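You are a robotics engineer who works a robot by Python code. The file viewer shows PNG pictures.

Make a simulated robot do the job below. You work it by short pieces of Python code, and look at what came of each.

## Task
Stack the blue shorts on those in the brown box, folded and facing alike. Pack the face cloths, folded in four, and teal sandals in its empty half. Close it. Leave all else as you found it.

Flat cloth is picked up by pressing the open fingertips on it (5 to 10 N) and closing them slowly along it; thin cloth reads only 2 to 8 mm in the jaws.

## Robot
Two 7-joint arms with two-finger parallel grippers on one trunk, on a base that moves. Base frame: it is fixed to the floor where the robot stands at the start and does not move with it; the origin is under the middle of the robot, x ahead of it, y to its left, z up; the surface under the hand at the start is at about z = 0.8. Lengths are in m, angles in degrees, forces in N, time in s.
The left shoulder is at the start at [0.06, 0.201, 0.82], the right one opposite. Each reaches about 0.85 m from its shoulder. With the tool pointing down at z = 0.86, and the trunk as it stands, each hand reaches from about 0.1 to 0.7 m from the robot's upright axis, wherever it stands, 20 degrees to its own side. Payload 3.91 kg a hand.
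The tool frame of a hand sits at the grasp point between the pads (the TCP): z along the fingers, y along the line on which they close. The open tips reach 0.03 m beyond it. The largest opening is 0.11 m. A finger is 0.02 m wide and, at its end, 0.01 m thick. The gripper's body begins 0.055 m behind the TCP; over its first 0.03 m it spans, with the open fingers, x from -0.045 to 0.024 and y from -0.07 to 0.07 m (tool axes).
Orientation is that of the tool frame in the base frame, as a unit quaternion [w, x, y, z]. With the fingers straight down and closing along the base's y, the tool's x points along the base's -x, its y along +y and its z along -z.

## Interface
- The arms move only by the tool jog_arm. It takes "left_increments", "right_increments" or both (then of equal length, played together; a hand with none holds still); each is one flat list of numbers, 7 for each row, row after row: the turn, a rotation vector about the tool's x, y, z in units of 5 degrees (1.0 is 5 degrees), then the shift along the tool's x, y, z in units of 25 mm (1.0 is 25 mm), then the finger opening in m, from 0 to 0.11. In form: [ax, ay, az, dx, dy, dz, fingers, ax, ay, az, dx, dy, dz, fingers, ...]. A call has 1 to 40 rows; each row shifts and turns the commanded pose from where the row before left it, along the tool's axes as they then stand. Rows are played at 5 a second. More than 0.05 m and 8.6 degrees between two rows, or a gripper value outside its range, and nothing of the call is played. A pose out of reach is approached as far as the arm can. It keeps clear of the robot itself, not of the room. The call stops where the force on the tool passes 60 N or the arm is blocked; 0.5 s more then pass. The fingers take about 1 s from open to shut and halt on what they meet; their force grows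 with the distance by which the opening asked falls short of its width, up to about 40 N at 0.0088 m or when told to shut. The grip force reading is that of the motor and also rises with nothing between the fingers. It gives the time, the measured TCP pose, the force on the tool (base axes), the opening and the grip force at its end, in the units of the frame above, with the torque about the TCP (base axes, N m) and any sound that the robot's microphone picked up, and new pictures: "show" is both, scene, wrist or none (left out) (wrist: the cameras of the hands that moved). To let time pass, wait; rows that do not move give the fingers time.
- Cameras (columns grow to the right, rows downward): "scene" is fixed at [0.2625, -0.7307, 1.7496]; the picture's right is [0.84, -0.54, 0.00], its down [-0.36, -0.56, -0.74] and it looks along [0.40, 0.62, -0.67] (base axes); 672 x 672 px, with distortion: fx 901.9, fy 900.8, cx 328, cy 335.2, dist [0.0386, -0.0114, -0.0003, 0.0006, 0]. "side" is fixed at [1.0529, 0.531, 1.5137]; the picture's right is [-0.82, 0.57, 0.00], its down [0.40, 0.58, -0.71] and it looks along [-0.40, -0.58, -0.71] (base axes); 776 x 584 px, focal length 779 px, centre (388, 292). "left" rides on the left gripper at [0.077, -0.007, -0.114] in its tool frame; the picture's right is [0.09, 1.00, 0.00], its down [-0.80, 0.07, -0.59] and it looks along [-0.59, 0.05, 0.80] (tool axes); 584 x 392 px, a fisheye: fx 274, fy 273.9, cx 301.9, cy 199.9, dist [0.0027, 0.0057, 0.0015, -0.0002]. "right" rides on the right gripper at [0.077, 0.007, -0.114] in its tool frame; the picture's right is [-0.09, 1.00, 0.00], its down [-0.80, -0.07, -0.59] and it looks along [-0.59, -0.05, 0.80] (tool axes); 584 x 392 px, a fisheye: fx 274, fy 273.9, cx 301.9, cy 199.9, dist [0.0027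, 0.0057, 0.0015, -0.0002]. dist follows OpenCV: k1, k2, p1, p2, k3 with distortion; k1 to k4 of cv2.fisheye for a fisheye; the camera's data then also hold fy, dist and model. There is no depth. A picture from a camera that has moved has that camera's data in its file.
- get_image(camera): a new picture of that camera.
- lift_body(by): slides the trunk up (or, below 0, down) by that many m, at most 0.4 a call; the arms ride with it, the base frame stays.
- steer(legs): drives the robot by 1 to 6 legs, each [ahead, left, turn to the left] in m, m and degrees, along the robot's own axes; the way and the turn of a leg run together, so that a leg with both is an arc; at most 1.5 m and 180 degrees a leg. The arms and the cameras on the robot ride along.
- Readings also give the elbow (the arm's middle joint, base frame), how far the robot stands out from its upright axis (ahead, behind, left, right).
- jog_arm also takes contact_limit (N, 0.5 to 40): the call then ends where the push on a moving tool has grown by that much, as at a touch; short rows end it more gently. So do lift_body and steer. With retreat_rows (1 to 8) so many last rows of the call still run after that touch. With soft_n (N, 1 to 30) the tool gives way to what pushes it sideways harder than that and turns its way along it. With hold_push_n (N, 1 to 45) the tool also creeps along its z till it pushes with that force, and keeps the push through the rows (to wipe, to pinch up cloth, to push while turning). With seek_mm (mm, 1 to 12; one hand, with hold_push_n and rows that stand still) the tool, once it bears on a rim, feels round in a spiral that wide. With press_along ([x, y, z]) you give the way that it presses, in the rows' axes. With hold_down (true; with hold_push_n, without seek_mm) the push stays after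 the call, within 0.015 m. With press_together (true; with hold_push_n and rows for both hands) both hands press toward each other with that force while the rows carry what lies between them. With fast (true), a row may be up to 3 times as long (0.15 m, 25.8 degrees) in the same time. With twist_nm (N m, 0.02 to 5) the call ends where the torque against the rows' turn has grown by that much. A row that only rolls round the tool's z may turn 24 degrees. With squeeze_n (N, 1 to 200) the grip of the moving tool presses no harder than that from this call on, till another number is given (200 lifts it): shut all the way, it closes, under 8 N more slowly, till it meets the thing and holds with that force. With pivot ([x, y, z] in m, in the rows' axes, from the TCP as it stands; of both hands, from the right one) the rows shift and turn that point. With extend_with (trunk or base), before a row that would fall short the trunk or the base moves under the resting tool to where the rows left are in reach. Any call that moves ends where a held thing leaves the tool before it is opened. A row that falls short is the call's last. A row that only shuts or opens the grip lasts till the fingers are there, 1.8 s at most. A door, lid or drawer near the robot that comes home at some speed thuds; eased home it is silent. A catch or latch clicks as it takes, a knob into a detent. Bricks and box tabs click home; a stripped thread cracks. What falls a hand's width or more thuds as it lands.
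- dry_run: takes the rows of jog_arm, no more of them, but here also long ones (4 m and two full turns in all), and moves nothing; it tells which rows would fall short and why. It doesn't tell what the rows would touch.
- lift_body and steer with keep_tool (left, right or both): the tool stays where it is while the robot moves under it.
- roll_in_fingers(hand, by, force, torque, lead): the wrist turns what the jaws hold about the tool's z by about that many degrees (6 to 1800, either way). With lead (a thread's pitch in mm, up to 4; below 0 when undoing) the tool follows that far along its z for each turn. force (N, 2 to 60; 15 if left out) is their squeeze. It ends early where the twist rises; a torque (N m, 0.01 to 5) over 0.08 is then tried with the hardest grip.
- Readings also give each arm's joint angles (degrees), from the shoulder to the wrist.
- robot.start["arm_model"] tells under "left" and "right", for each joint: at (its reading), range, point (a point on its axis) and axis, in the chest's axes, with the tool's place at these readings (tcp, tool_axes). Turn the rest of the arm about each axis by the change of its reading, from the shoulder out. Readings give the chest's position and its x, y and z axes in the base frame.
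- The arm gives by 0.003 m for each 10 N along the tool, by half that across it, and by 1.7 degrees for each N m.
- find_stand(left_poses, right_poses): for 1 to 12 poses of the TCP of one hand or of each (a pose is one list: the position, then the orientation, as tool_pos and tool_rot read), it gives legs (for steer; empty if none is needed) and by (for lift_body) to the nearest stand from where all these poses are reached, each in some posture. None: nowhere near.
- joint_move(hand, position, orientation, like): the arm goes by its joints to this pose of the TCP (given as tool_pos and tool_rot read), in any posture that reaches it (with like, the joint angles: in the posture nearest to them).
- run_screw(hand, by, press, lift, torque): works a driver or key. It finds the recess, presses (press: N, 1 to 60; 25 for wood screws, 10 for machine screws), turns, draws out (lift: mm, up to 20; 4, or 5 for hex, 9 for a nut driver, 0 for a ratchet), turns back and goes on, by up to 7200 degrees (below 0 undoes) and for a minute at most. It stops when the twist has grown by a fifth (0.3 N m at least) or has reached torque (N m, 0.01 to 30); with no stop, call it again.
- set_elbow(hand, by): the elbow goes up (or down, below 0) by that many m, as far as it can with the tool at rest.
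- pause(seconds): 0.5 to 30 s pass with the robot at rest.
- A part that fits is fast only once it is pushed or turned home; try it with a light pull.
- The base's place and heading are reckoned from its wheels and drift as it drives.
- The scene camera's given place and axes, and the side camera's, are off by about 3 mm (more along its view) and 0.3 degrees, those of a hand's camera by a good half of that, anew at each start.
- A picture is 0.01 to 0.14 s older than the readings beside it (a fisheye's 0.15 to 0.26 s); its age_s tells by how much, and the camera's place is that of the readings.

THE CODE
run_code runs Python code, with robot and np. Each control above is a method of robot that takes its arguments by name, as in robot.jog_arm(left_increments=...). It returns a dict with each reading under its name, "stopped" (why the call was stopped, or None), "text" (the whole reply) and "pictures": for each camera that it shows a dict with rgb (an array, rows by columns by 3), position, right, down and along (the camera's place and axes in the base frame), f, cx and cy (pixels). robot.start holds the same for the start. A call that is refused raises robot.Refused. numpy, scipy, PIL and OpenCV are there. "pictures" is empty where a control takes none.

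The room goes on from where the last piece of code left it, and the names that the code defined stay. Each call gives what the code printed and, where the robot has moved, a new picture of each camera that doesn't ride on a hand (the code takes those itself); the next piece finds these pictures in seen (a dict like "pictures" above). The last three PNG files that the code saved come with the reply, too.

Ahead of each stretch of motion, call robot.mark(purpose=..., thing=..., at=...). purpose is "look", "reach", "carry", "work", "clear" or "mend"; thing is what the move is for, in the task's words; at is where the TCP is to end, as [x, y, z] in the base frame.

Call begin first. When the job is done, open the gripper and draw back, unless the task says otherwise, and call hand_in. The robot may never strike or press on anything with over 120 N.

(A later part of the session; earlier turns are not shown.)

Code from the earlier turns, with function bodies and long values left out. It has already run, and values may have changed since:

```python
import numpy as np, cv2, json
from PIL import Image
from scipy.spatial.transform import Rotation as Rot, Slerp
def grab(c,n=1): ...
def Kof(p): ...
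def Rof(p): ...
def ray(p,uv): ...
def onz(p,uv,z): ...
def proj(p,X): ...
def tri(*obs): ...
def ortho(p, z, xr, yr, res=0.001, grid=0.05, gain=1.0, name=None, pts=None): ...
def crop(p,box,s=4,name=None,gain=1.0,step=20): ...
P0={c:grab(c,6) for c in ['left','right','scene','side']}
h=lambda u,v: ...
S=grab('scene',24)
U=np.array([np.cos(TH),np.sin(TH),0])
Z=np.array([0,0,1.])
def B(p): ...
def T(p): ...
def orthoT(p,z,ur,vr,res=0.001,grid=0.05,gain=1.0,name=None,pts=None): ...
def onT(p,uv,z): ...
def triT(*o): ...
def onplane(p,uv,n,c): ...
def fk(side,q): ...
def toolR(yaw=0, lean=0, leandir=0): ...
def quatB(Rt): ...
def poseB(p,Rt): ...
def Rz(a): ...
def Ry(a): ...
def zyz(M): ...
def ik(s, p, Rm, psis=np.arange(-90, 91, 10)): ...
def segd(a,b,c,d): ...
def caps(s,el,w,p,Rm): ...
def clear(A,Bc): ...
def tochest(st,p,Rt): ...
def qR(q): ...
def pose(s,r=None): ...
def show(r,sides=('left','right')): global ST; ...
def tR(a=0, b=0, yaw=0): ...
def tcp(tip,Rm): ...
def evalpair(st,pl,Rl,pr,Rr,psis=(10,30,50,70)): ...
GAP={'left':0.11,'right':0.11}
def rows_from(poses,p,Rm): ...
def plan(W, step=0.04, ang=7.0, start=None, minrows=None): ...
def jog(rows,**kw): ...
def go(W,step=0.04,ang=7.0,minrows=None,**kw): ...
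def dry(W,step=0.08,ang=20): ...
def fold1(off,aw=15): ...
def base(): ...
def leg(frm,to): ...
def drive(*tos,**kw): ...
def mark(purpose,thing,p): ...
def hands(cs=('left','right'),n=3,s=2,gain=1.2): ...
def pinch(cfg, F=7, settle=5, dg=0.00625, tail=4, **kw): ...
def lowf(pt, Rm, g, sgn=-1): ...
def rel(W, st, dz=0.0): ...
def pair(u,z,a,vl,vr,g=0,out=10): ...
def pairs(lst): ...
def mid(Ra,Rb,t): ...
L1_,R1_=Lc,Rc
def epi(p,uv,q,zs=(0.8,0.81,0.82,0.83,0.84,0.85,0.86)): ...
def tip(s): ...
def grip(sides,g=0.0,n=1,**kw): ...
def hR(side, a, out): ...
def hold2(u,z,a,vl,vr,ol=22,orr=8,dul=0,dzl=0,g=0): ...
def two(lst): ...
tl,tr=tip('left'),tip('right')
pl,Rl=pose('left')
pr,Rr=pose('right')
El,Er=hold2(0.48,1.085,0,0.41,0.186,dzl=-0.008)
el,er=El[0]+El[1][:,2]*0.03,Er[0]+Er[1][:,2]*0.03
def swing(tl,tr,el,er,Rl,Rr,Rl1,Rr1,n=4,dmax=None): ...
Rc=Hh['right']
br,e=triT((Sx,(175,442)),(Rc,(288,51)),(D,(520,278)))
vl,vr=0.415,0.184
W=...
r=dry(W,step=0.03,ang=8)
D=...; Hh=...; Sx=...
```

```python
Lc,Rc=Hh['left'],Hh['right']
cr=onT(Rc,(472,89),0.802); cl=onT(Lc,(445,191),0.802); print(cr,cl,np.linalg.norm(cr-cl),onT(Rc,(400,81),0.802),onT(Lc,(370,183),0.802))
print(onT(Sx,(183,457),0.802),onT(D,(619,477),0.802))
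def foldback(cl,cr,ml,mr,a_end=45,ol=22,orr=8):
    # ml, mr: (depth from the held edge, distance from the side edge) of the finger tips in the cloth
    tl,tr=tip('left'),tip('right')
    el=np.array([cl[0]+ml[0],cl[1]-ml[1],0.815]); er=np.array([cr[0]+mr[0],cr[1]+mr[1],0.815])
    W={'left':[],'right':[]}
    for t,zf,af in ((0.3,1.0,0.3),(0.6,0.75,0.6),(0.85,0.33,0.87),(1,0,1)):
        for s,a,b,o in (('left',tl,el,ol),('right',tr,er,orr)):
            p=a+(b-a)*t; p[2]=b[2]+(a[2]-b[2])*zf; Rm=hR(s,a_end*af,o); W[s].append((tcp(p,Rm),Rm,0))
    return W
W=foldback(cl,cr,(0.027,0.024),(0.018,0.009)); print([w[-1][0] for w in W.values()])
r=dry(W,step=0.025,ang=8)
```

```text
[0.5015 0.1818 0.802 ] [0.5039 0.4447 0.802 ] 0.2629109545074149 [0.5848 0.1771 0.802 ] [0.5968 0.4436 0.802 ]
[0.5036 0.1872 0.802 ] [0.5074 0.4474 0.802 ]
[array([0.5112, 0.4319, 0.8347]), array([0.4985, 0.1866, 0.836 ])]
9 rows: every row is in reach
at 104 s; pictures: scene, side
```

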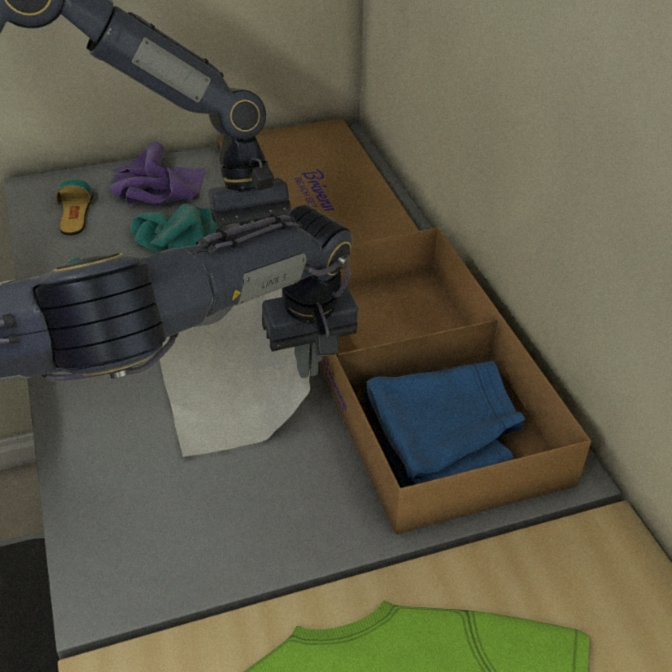

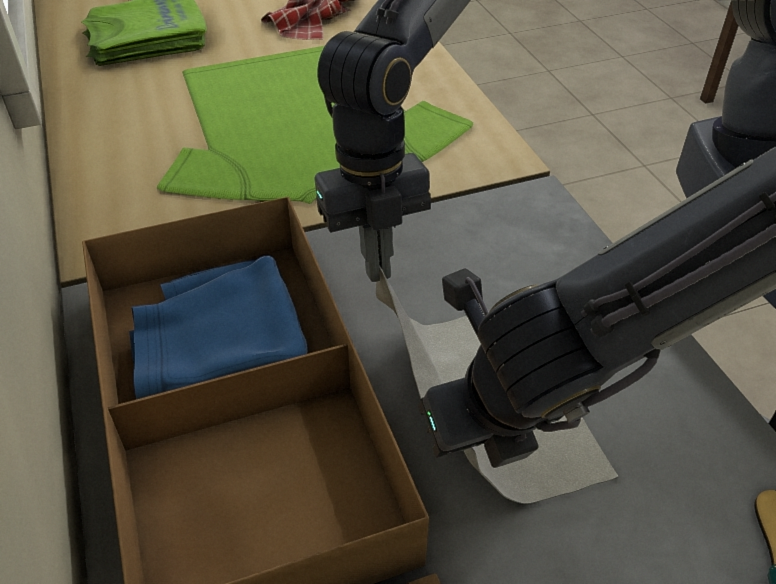

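```python
def bodypts(p,Rm):
    P=[(x,y,z) for x in (-0.045,0.024) for y in (-0.07,0.07) for z in (-0.055,-0.085)]+[(0.095,y,-0.114) for y in (-0.02,0.02)]
    return np.array(P)@Rm.T+p
W=foldback(cl,cr,(0.027,0.024),(0.018,0.009),a_end=42,ol=17)
print([bodypts(*w[-1][:2])[:,2].min() for w in W.values()])
mark('work','white face cloth',W['right'][-1][0])
go(W,step=[0.022,0.022,0.018,0.012],ang=6)
D=grab('side',2); Sx=grab('scene',2); Hh=hands(gain=1.4,n=2)
```

```text
[np.float64(0.818790703310983), np.float64(0.8282312093243683)]
t=108.7 stopped=None
 left: p=[0.5125 0.4283 0.836 ] z=[ 0.64 -0.3  -0.71] y=[-0.74 -0.   -0.67] F=[-0.3  1.2  0.6] gap=0.0024 gf=20.8 q=[5.5, 63.6, 2.2, 130.1, -4.5, -53.3, 74.7] el=[0.45 0.61 1.26]
 right: p=[0.4995 0.1862 0.8374] z=[ 0.66  0.14 -0.73] y=[-0.74  0.01 -0.67] F=[-0.3  0.3 -0.2] gap=0.0019 gf=20.2 q=[-40.6, 80.5, -42.3, 134.0, -9.6, -61.9, -50.2] el=[0.4  0.31 1.26]
 base T=[0.089 0.33 ] hd=0.0 chest z=1.1298
left joints allow a turn about the tool's z of: [100.0, -200.0] |right joints allow a turn about the tool's z of: [360.0, -100.0]
at 109 s; pictures: scene, side, left.png, right.png
```

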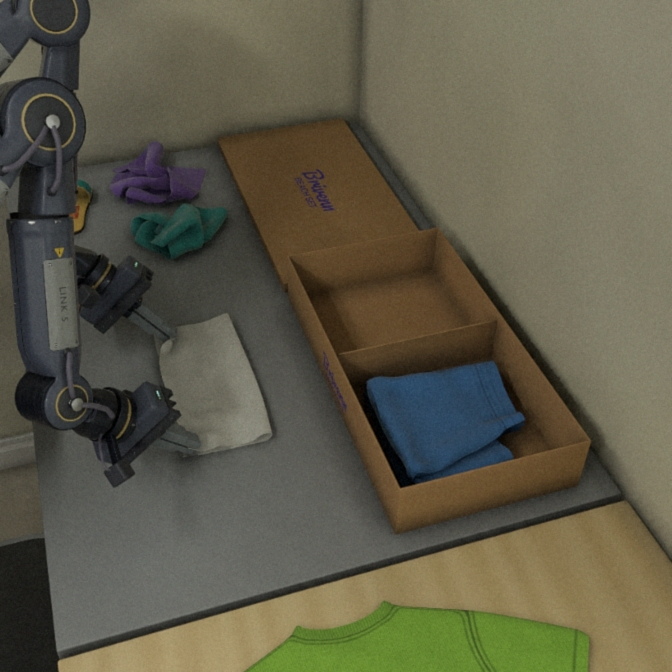

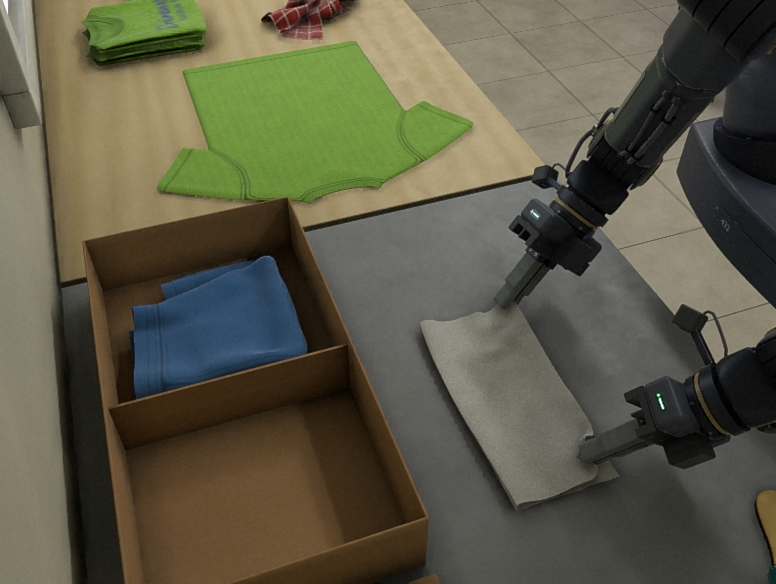

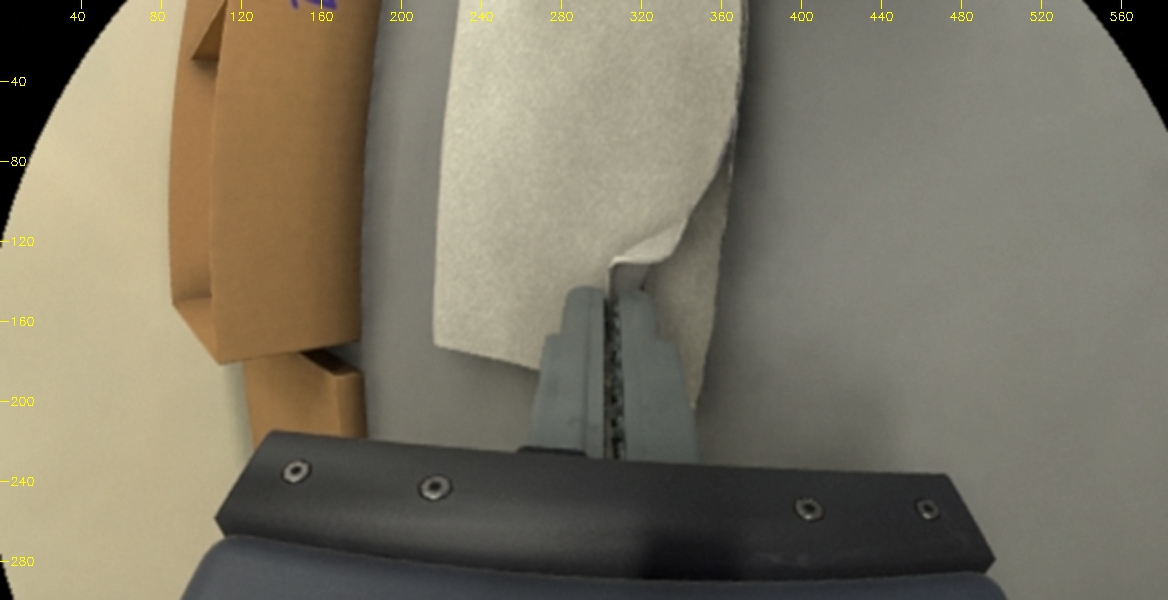

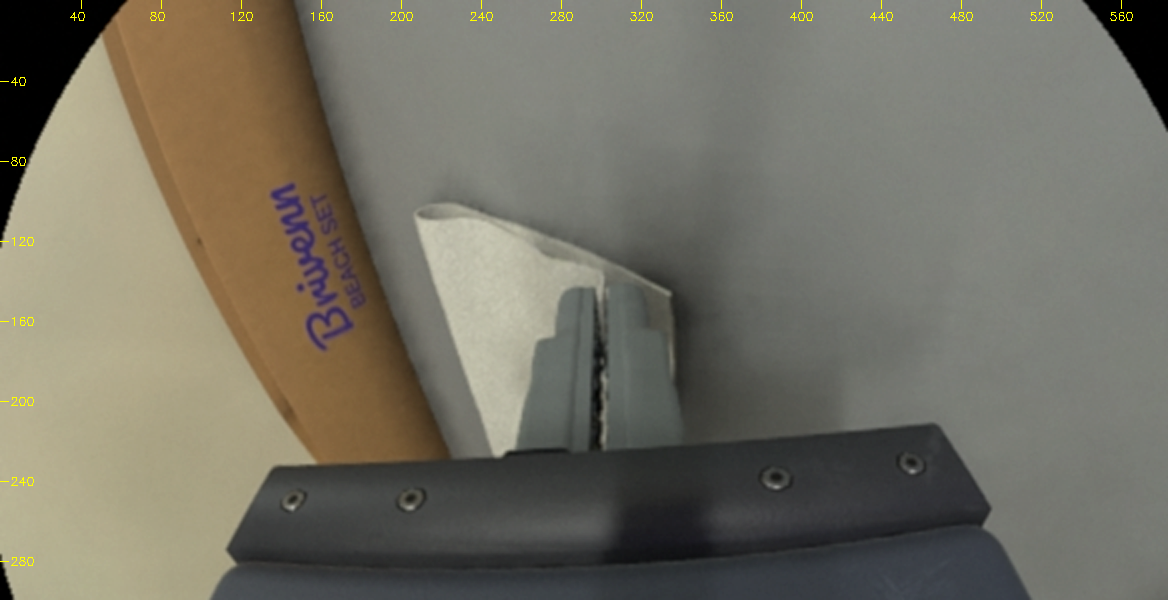

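```python
def release2(sides=('left','right'),up=0.035):
    W={}
    for s in sides:
        p,Rm=pose(s); y=Rm[:,1]*np.sign(Rm[2,1]); z=Rm[:,2]; hb=-np.array([z[0],z[1],0]); hb/=np.linalg.norm(hb)
        GAP[s]=0.004
        W[s]=[(p+y*0.006,Rm,0.02),(p+y*0.011+hb*0.003,Rm,0.03),(p+y*0.012+hb*0.028+Z*0.006,Rm,0.032),(p+y*0.012+hb*0.04+Z*up,Rm,0.036)]
    return W
W=release2()
mark('clear','white face cloth',W['right'][-1][0])
r=dry(W,step=0.01)
if 'every row' in r['text']:
    go(W,step=[0.003,0.003,0.012,0.02])
    D=grab('side',4); Sx=grab('scene',4)
    orthoT(D,0.805,(0.44,0.72),(0.12,0.52),res=0.0005,name='o2.png',gain=1.6,grid=0.02)
    crop(D,(400,270,660,530),s=4,name='a.png',gain=1.8)
```

```text
7 rows: every row is in reach
t=110.8 stopped=None
 left: p=[0.485  0.4449 0.8792] z=[ 0.64 -0.3  -0.71] y=[-0.74  0.   -0.67] F=[-0.1  1.2  0.5] gap=0.0365 gf=0.0 q=[6.4, 54.6, 2.5, 139.3, -4.5, -53.6, 74.2] el=[0.43 0.63 1.3 ]
 right: p=[0.4692 0.1784 0.8808] z=[ 0.66  0.13 -0.74] y=[-0.75  0.   -0.67] F=[-0.3 -0.5  0.2] gap=0.0362 gf=0.0 q=[-43.8, 73.0, -45.4, 143.2, -12.9, -63.1, -51.3] el=[0.38 0.3  1.3 ]
 base T=[0.089 0.33 ] hd=0.0 chest z=1.1298
left joints allow a turn about the tool's z of: [120.0, -210.0] |right joints allow a turn about the tool's z of: [360.0, -110.0]
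at 111 s; pictures: scene, side, o2.png, a.png
```

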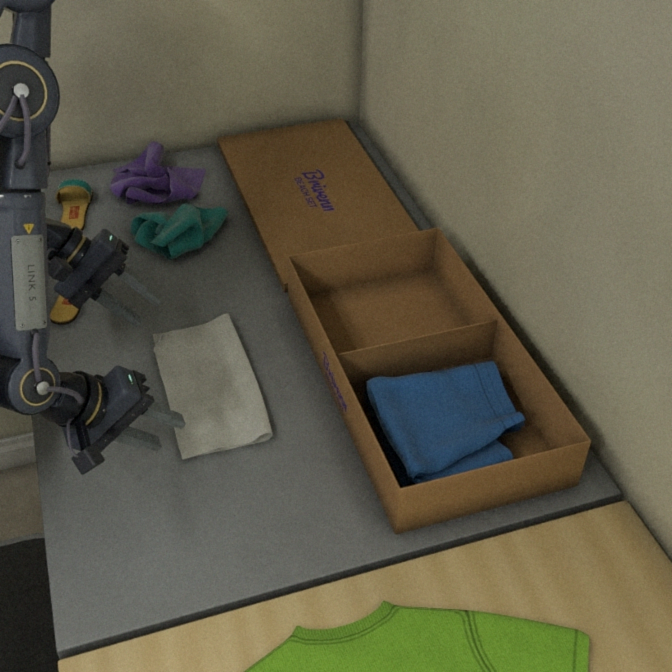

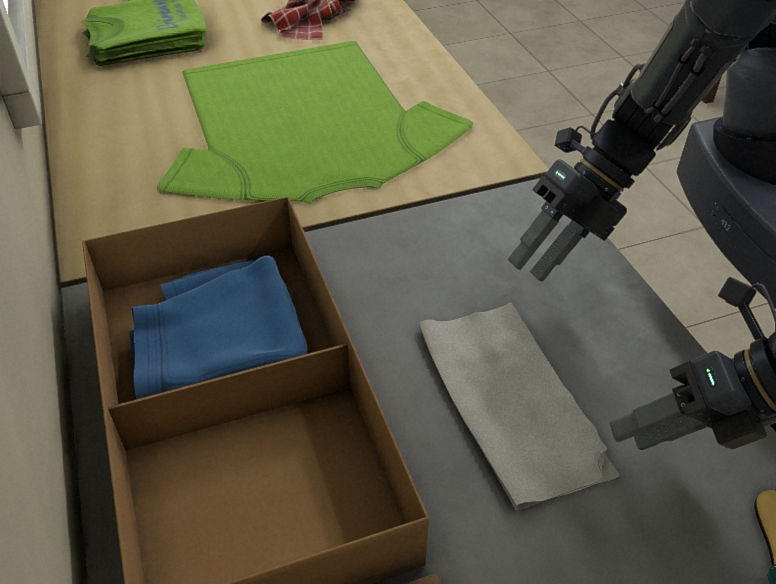

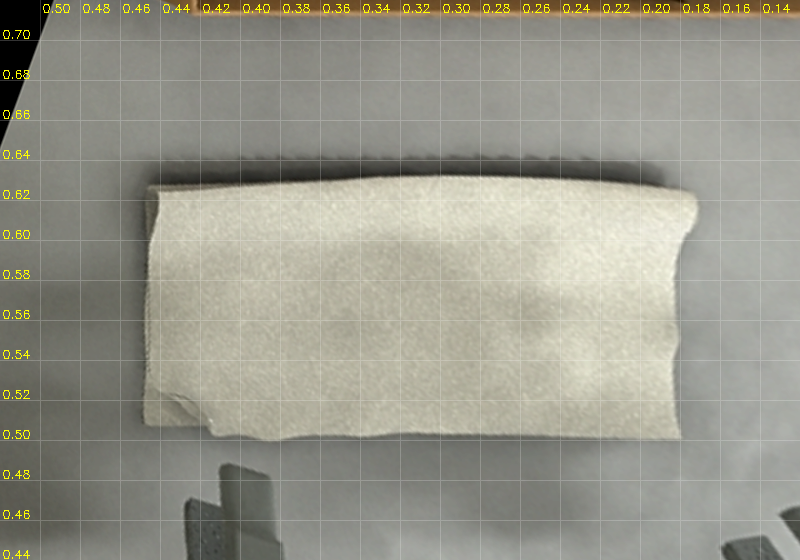

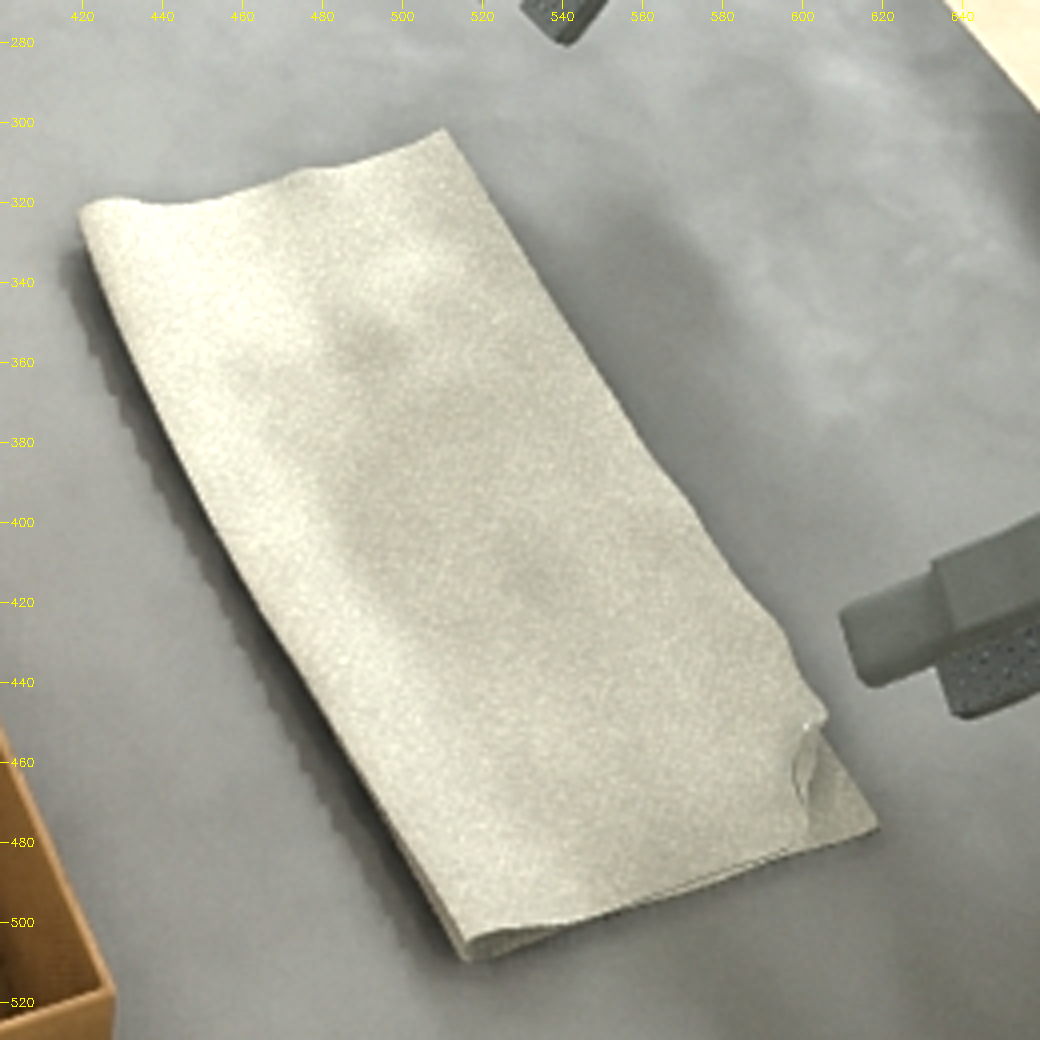

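```python
Lc=grab('left',6); crop(Lc,(230,60,390,220),s=6,name='a.png',gain=1.4,step=10)
crop(Sx,(135,305,215,385),s=10,name='b.png',gain=1.6,step=10)
a=orthoT(R1_,0.81,(0.33,0.5),(0.5,0.98),res=0.0005,gain=1.6,grid=0.02)
b=orthoT(P0['left'],0.81,(0.33,0.5),(0.5,0.98),res=0.0005,gain=1.3,grid=0.02)
c=orthoT(grab('scene',1) if False else S,0.81,(0.33,0.5),(0.5,0.98),res=0.0005,gain=1.6,grid=0.02)
Image.fromarray(np.vstack([a,b])).save('c.png')
```

```text
at 111 s; pictures: a.png, b.png, c.png
```

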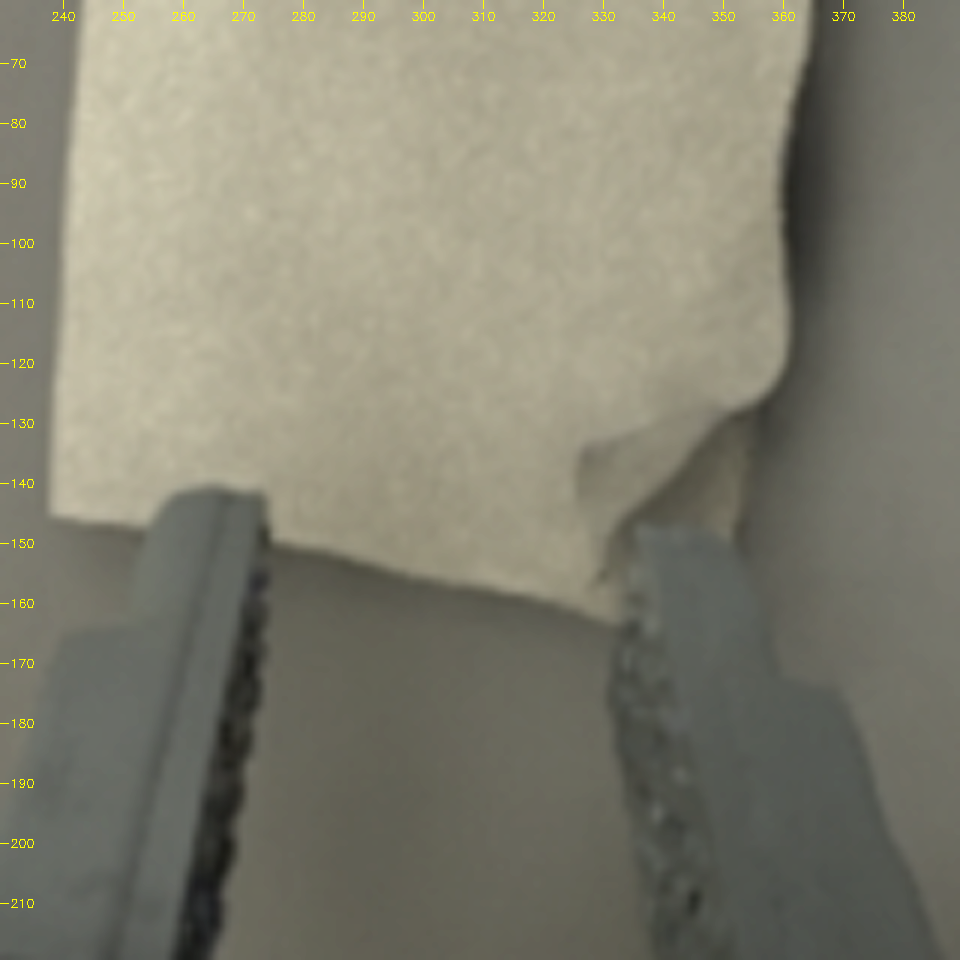

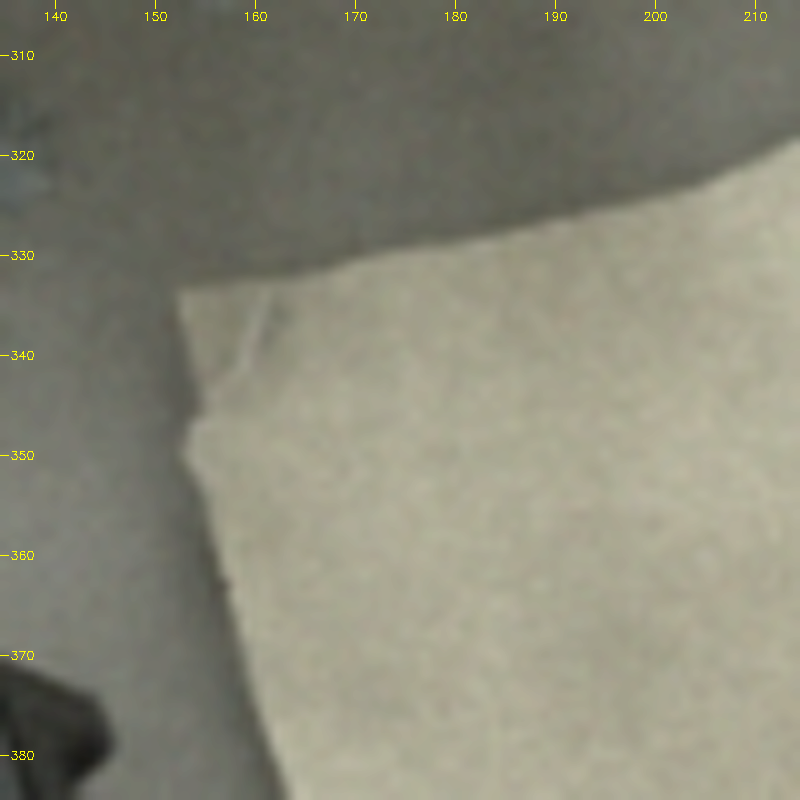

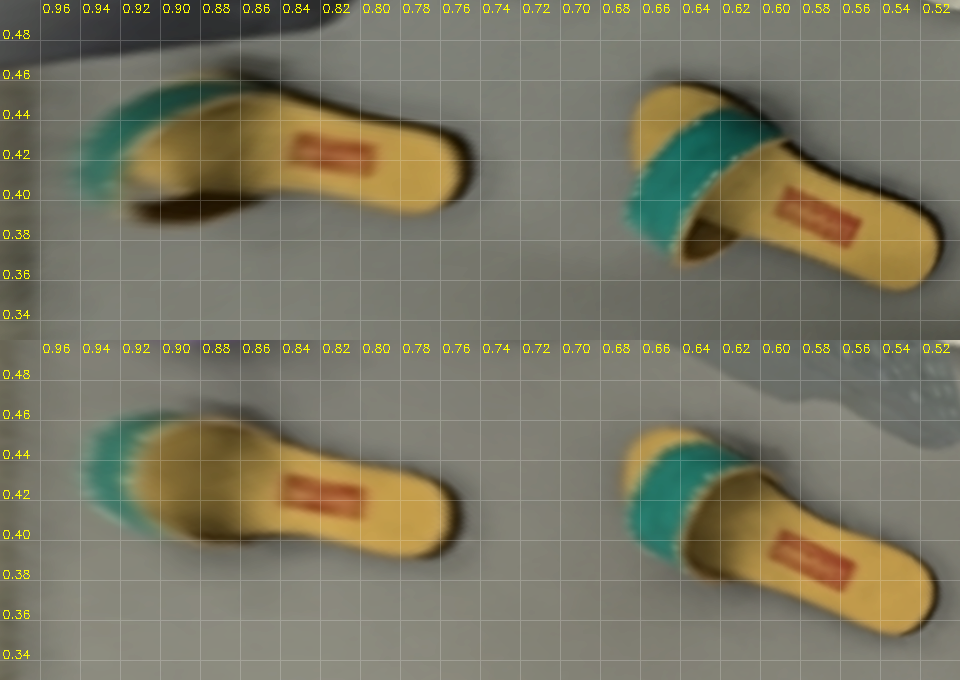

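```python
pl,Rl=pose('left'); pr,Rr=pose('right'); g=0.036
Rs=hR('left',32,20)
ST4=(0.10,0.45,0.0)
RM=tR(15,0,0)
Wh={'left':[(tcp((0.59,0.70,0.97),tR()),tR(),0.04)],'right':[(tcp((0.568,0.3125,0.87),RM),RM,0.05)]}
Wr=rel(Wh,ST4)
R1=Wr['right'][0][1]; p1=Wr['right'][0][0]
W={'left':[(lowf((0.542,0.41,0.825),Rs,g,1),Rs,g),(lowf((0.532,0.419,0.8075),Rs,g,1),Rs,g),(lowf((0.503,0.446,0.8065),Rs,g,1),Rs,g),(lowf((0.498,0.465,0.85),Rs,g,1),mid(Rs,tR(),0.1),g),Wr['left'][0]],
   'right':[(pr+(p1-pr)*t,mid(Rr,R1,t),0.036+0.014*t) for t in (0.2,0.3,0.5,0.65,1)]}
print([round(bodypts(*w[:2])[:,2].min(),3) for w in W['left']])
r=dry(W,step=0.025,ang=8)
if 'every row' in r['text']:
    mark('work','white face cloth',W['left'][2][0])
    go(W,step=[0.02,0.01,0.01,0.022,0.035],ang=7)
    mark('reach','white face cloth',Wh['right'][0][0])
    drive(ST4)
    D=grab('side',2); Sx=grab('scene',2); Hh=hands(gain=1.4,n=8)
```

```text
[np.float64(0.857), np.float64(0.84), np.float64(0.839), np.float64(0.888), np.float64(1.055)]
19 rows: every row is in reach
t=116.3 stopped=None
 left: p=[0.5796 0.5811 0.9996] z=[-0.01 -0.   -1.  ] y=[-0.  1. -0.] F=[ 0.  -0.1  0.1] gap=0.0394 gf=0.0 q=[18.3, 34.6, 21.5, 95.5, -38.4, 58.4, 22.5] el=[0.33 0.68 1.37]
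 right: p=[0.5494 0.1929 0.8996] z=[ 0.26  0.   -0.96] y=[-0.01  1.   -0.  ] F=[ 0.1 -0.2  0.1] gap=0.0491 gf=0.1 q=[-35.9, 51.0, -34.3, 115.1, 20.3, 9.1, -7.6] el=[0.36 0.2  1.38]
 base T=[0.089 0.33 ] hd=0.0 chest z=1.1295
left joints allow a turn about the tool's z of: [210.0, -220.0] |right joints allow a turn about the tool's z of: [230.0, -250.0]
t=117.9 stopped=None
 left: p=[0.5917 0.6994 0.9993] z=[-0.01 -0.   -1.  ] y=[-0.  1. -0.] F=[ 0.2 -0.3  0. ] gap=0.0394 gf=0.1 q=[18.4, 34.6, 21.5, 95.5, -38.4, 58.4, 22.5] el=[0.35 0.8  1.37]
 right: p=[0.561  0.3114 0.8996] z=[ 0.26  0.   -0.96] y=[-0.01  1.   -0.  ] F=[-0.1 -0.3  0.1] gap=0.0491 gf=0.2 q=[-35.9, 51.0, -34.3, 115.1, 20.3, 9.1, -7.6] el=[0.38 0.32 1.38]
 base T=[0.103 0.445] hd=0.3 chest z=1.1295
at 118 s; pictures: scene, side, left.png, right.png
```

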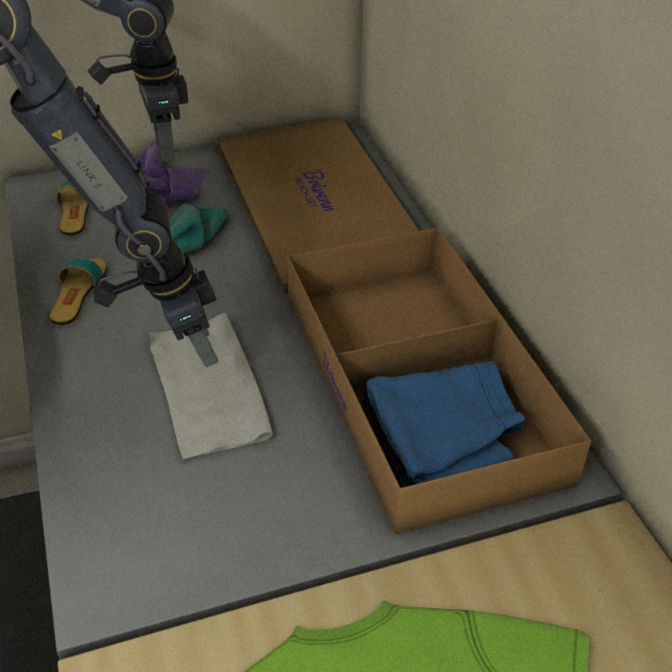

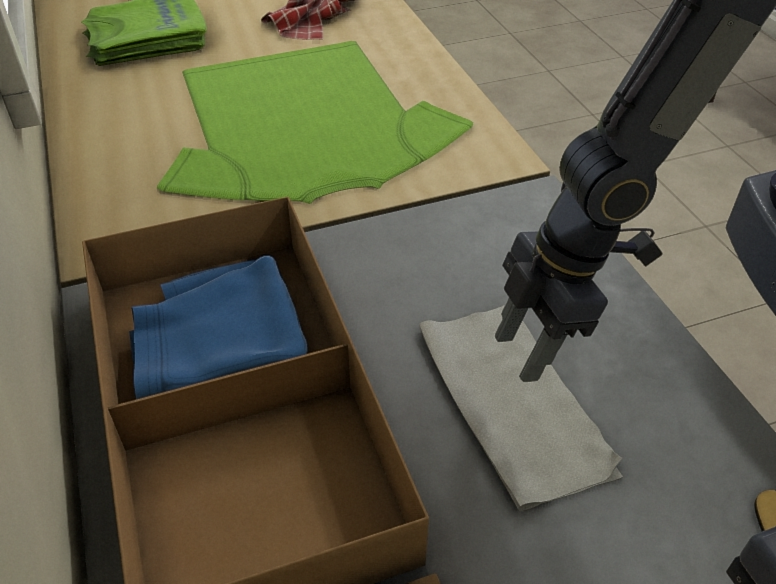

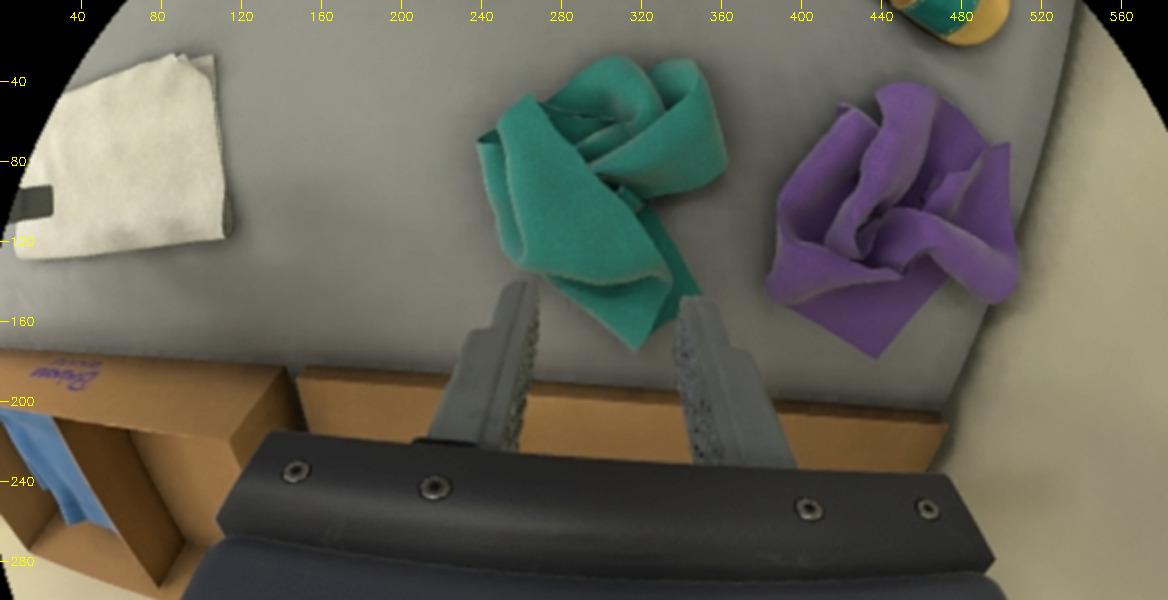

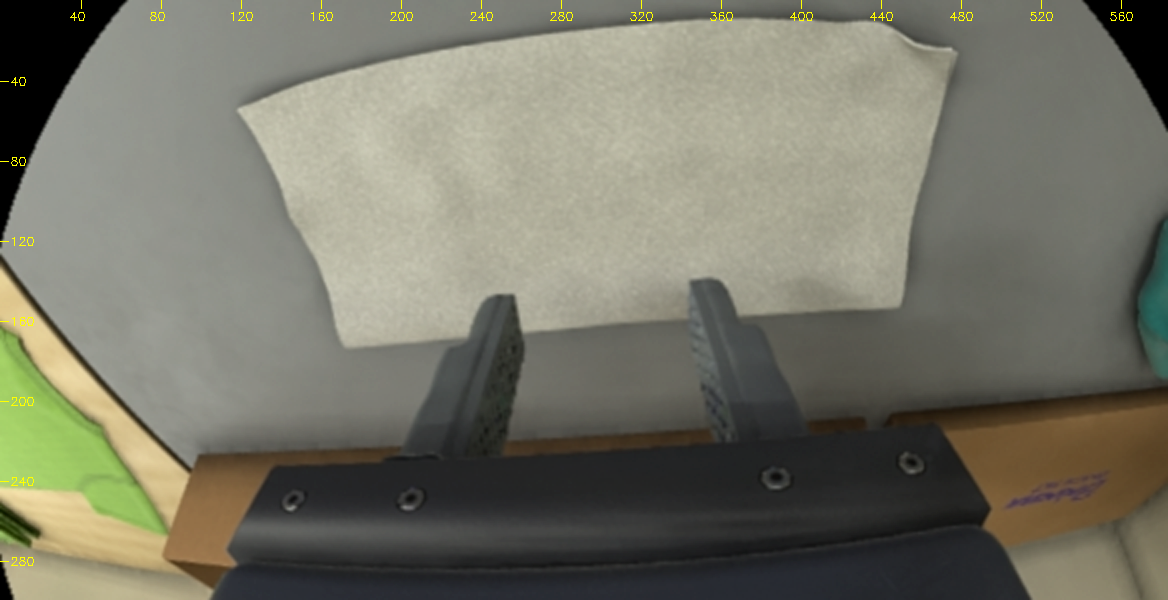

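```python
Lc,Rc=Hh['left'],Hh['right']; L2_=Lc
C=onT(Rc,[(118,55),(478,26)],0.804); F=onT(Rc,[(171,173),(450,153)],0.812); print(C,F)
print('box near-left bottom',onT(Rc,(432,209),0.8),onT(Lc,(141,183),0.8),'near-right bottom',onT(Rc,(98,227),0.8),'top NL',onT(Lc,(115,220),0.889),'far left top',onT(Lc,(80,293),0.889))
print('lid near-right bottom',onT(Lc,(152,183),0.8),onT(Rc,(444,207),0.8),'top',onT(Lc,(148,189),0.82),'lid near-left bottom',onT(Lc,(470,206),0.8))
def layin(u,zs,vf,a=15):
    # zs: height of the surface it is laid on; vf: v of the tips at the end
    L=[((0.62,0.38,0.965),0),((0.74,0.50,0.975),-3),((u,0.505,0.955),0),((u,0.44,0.925),8),((u,0.385,0.885+0.3*(zs-0.803)),14),((u,vf+0.012,zs+0.04),16),((u,vf,zs+0.014),16)]
    return [(tcp(p,tR(a,b)),tR(a,b),0) for p,b in L]
W={'right':[(tcp((0.568,0.3125,0.803),RM),RM,0.05),(tcp((0.572,0.32,0.9),RM),RM,0)]+layin(0.812,0.803,0.34)}
r=dry(W,step=0.035,ang=8)
for w in W['right'][-3:]: print(bodypts(*w[:2])[[0,2,4,6,8]].round(3))
```

```text
[[0.5001 0.1793 0.804 ]
 [0.5017 0.4466 0.804 ]] [[0.6245 0.1793 0.812 ]
 [0.6238 0.4506 0.812 ]]
box near-left bottom [0.7328 0.4678 0.8   ] [0.7341 0.4645 0.8   ] near-right bottom [ 0.7301 -0.021   0.8   ] top NL [0.7329 0.4693 0.889 ] far left top [0.9611 0.268  0.889 ]
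lid near-right bottom [0.7327 0.4851 0.8   ] [0.7306 0.485  0.8   ] top [0.7298 0.4888 0.82  ] lid near-left bottom [0.7292 0.9899 0.8   ]
23 rows: every row is in reach
[[0.833 0.294 0.959]
 [0.833 0.43  0.993]
 [0.767 0.299 0.942]
 [0.767 0.435 0.976]
 [0.683 0.338 0.991]]
[[0.833 0.259 0.914]
 [0.833 0.393 0.952]
 [0.767 0.264 0.897]
 [0.767 0.398 0.935]
 [0.683 0.301 0.948]]
[[0.833 0.247 0.888]
 [0.833 0.381 0.926]
 [0.767 0.252 0.871]
 [0.767 0.386 0.909]
 [0.683 0.289 0.922]]
at 118 s; pictures: scene, side
```

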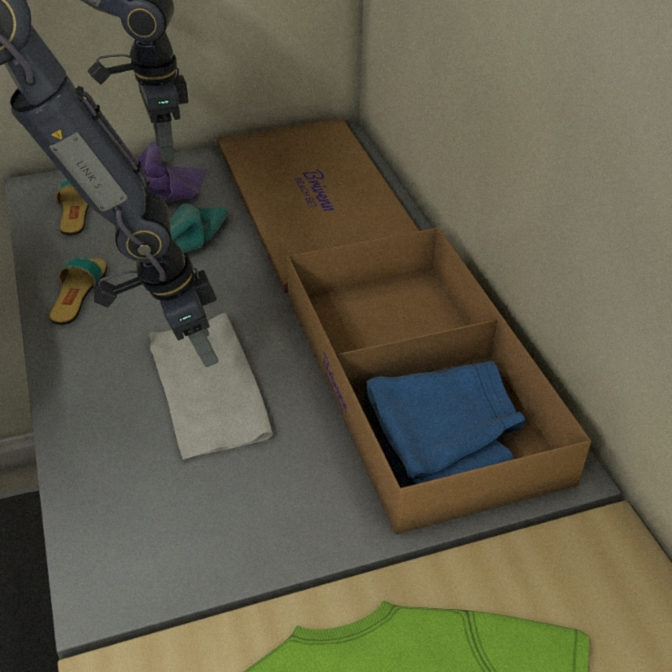

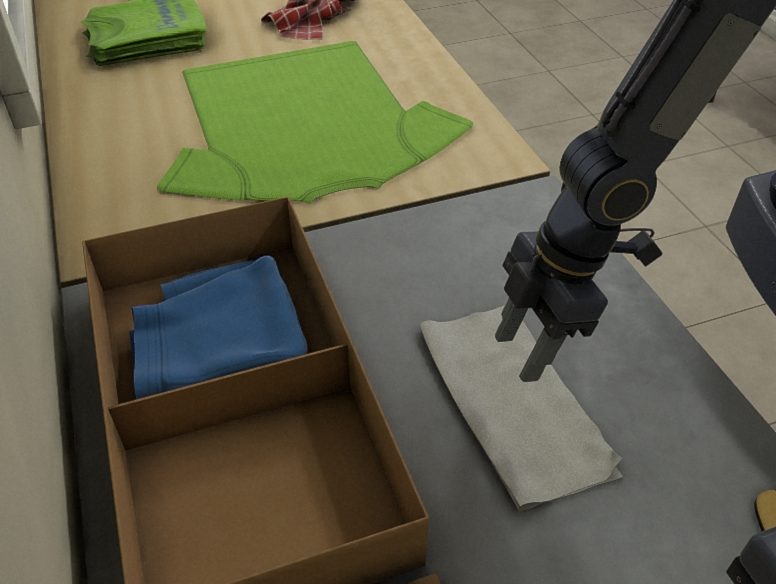

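```python
mark('reach','white face cloth',tcp((0.5665,0.314,0.803),RM))
go({'right':[(tcp((0.5655,0.314,0.809),RM),RM,0.05)]},step=0.02)
def downax(s): return [float(x) for x in pose(s)[1].T@(-Z)]
pinch({'right':(0,0,0)},F=7,settle=5,dg=0.00625,tail=3,press_along=downax('right'))
Hh=hands(('right',),n=2,gain=1.4)
```

```text
t=119.3 stopped=None
 right: p=[0.557  0.3136 0.8378] z=[ 0.26 -0.   -0.97] y=[ 0.  1. -0.] F=[-0.5 -0.4  0.1] gap=0.0491 gf=0.1 q=[-28.0, 59.5, -27.1, 113.1, 20.9, 0.4, -8.0] el=[0.42 0.31 1.34]
 base T=[0.103 0.445] hd=0.3 chest z=1.1295
right joints allow a turn about the tool's z of: [320.0, -350.0]
t=123.9 stopped=None
 right: p=[0.5583 0.3141 0.8337] z=[ 0.26 -0.   -0.97] y=[ 0.  1. -0.] F=[-0.4 -0.6  7.3] gap=0.0032 gf=21.1 q=[-27.4, 60.1, -26.6, 112.7, 20.8, -0.1, -7.9] el=[0.42 0.31 1.33]
 base T=[0.103 0.445] hd=0.3 chest z=1.1295
right joints allow a turn about the tool's z of: [250.0, -280.0]
at 124 s; pictures: scene, side, right.png
```

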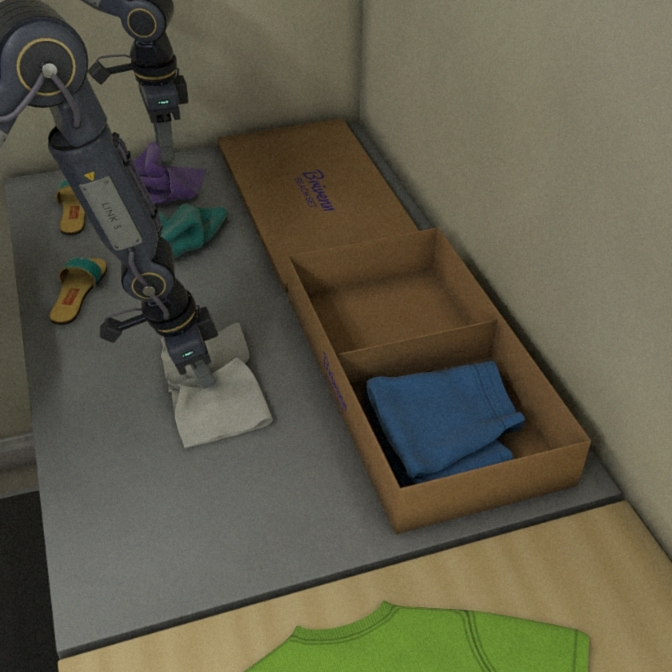

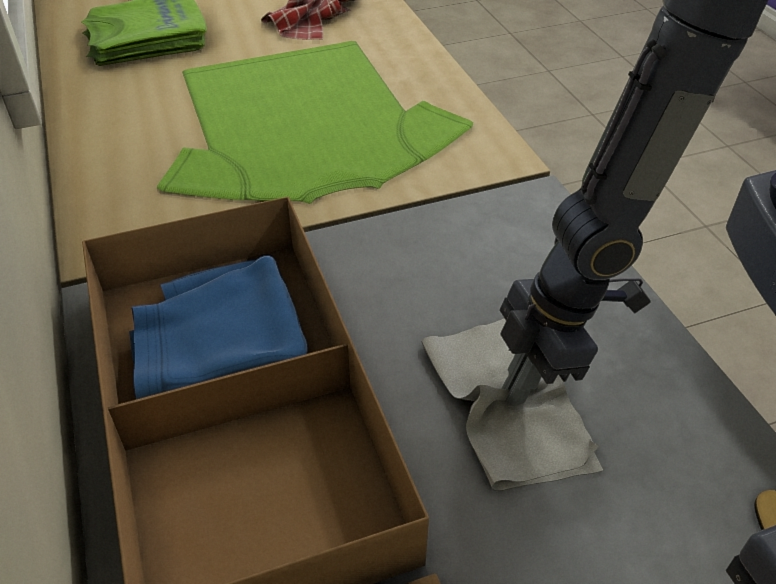

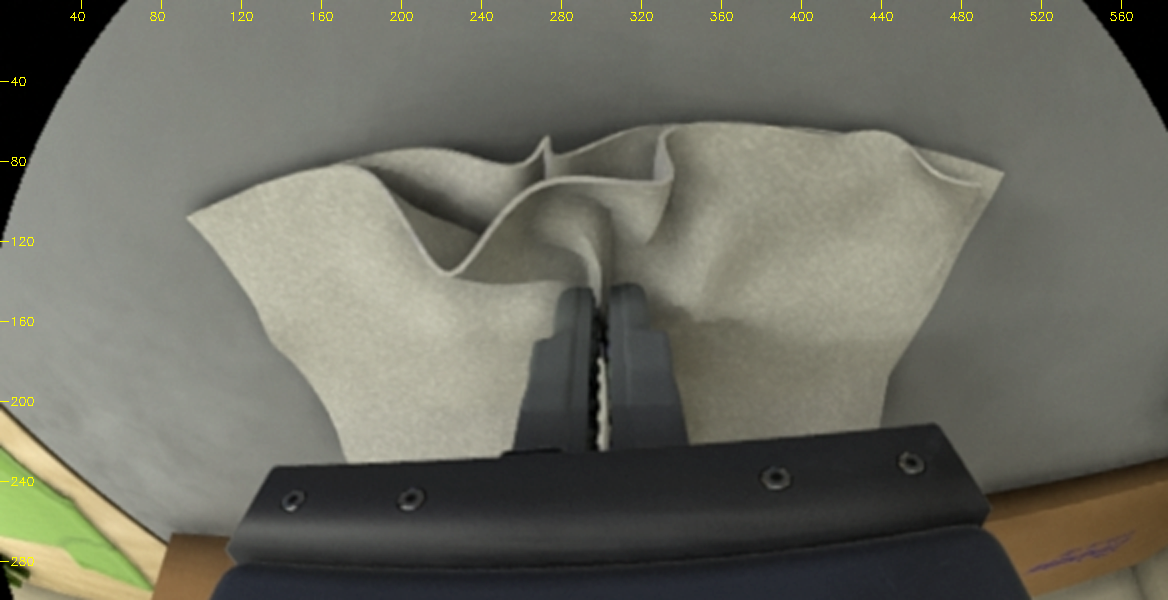

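```python
LI=layin(0.812,0.803,0.34)
mark('carry','white face cloth',LI[-1][0])
go({'right':[(tcp((0.568,0.316,0.87),RM),RM,0),(tcp((0.585,0.34,0.945),RM),RM,0),LI[0]]},step=[0.018,0.022,0.025])
D=grab('side',2); Sx=grab('scene',2); Hh=hands(('right',),gain=1.4,n=2)
```

```text
t=126.5 stopped=None
 right: p=[0.6112 0.3802 0.9918] z=[ 0.26  0.   -0.97] y=[-0.01  1.    0.  ] F=[-0.2 -0.1 -0.4] gap=0.0032 gf=21.3 q=[-51.7, 50.8, -44.8, 99.8, 17.5, 32.4, 4.6] el=[0.32 0.36 1.4 ]
 base T=[0.103 0.445] hd=0.3 chest z=1.1295
right joints allow a turn about the tool's z of: [200.0, -230.0]
at 127 s; pictures: scene, side, right.png
```

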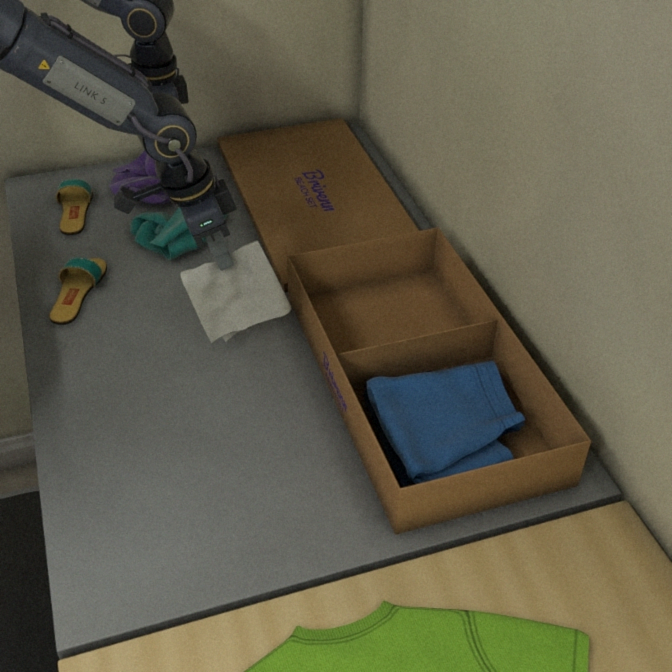

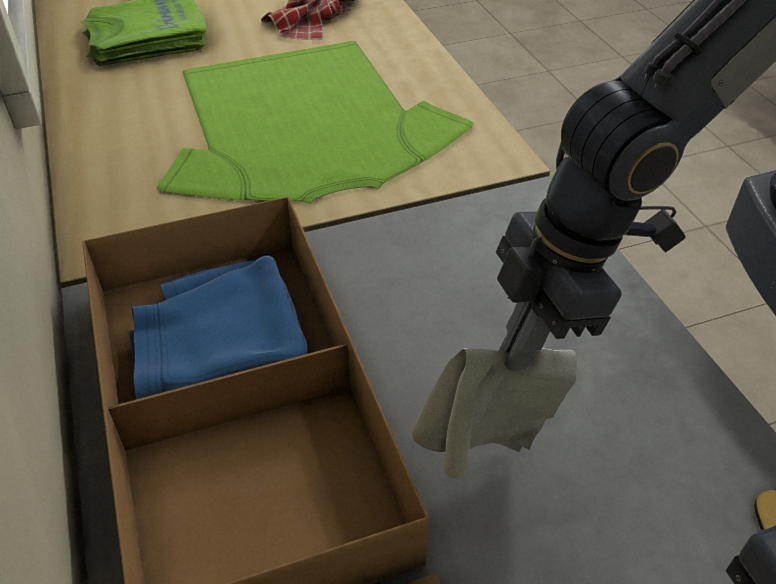

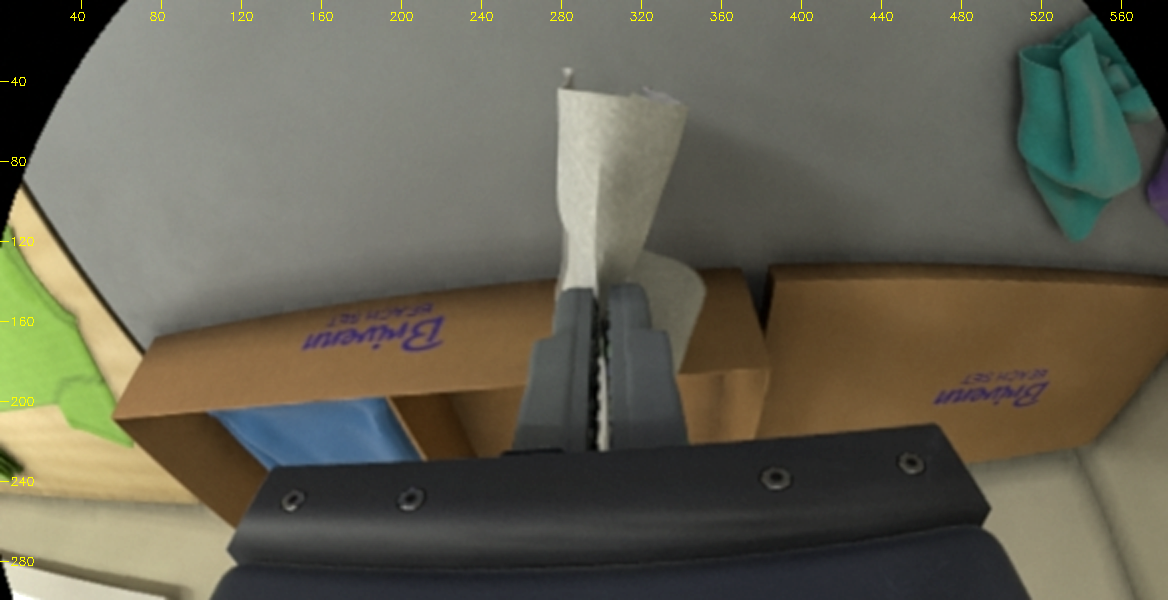

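```python
def layin(u,zs,vf,a=15,b=11):
    L=[((0.675,0.43,1.015),0),((0.775,0.50,1.015),0),((u,0.512,0.965),0),((u,0.45,0.93),5),((u,0.39,0.895+0.3*(zs-0.803)),9),((u,vf+0.012,zs+0.05),b)]
    return [(tcp(p,tR(a,bb)),tR(a,bb),0) for p,bb in L]
W={'right':layin(0.81,0.803,0.342)}
r=dry(W,step=0.03,ang=8)
if 'every row' in r['text']:
    go(W,step=[0.028,0.028,0.022,0.018,0.016,0.014])
    D=grab('side',2); Sx=grab('scene',2); Hh=hands(('right',),gain=1.4,n=2)
```

```text
16 rows: every row is in reach
t=134.7 stopped=None
 right: p=[0.8009 0.3466 0.8798] z=[ 0.26  0.18 -0.95] y=[0.   0.98 0.19] F=[-0.3  0.2  0.3] gap=0.0032 gf=21.3 q=[-16.7, 76.6, -32.0, 50.0, 27.6, 45.0, -6.9] el=[0.48 0.31 1.24]
 base T=[0.103 0.445] hd=0.3 chest z=1.1294
right joints allow a turn about the tool's z of: [190.0, -190.0]
at 135 s; pictures: scene, side, right.png
```

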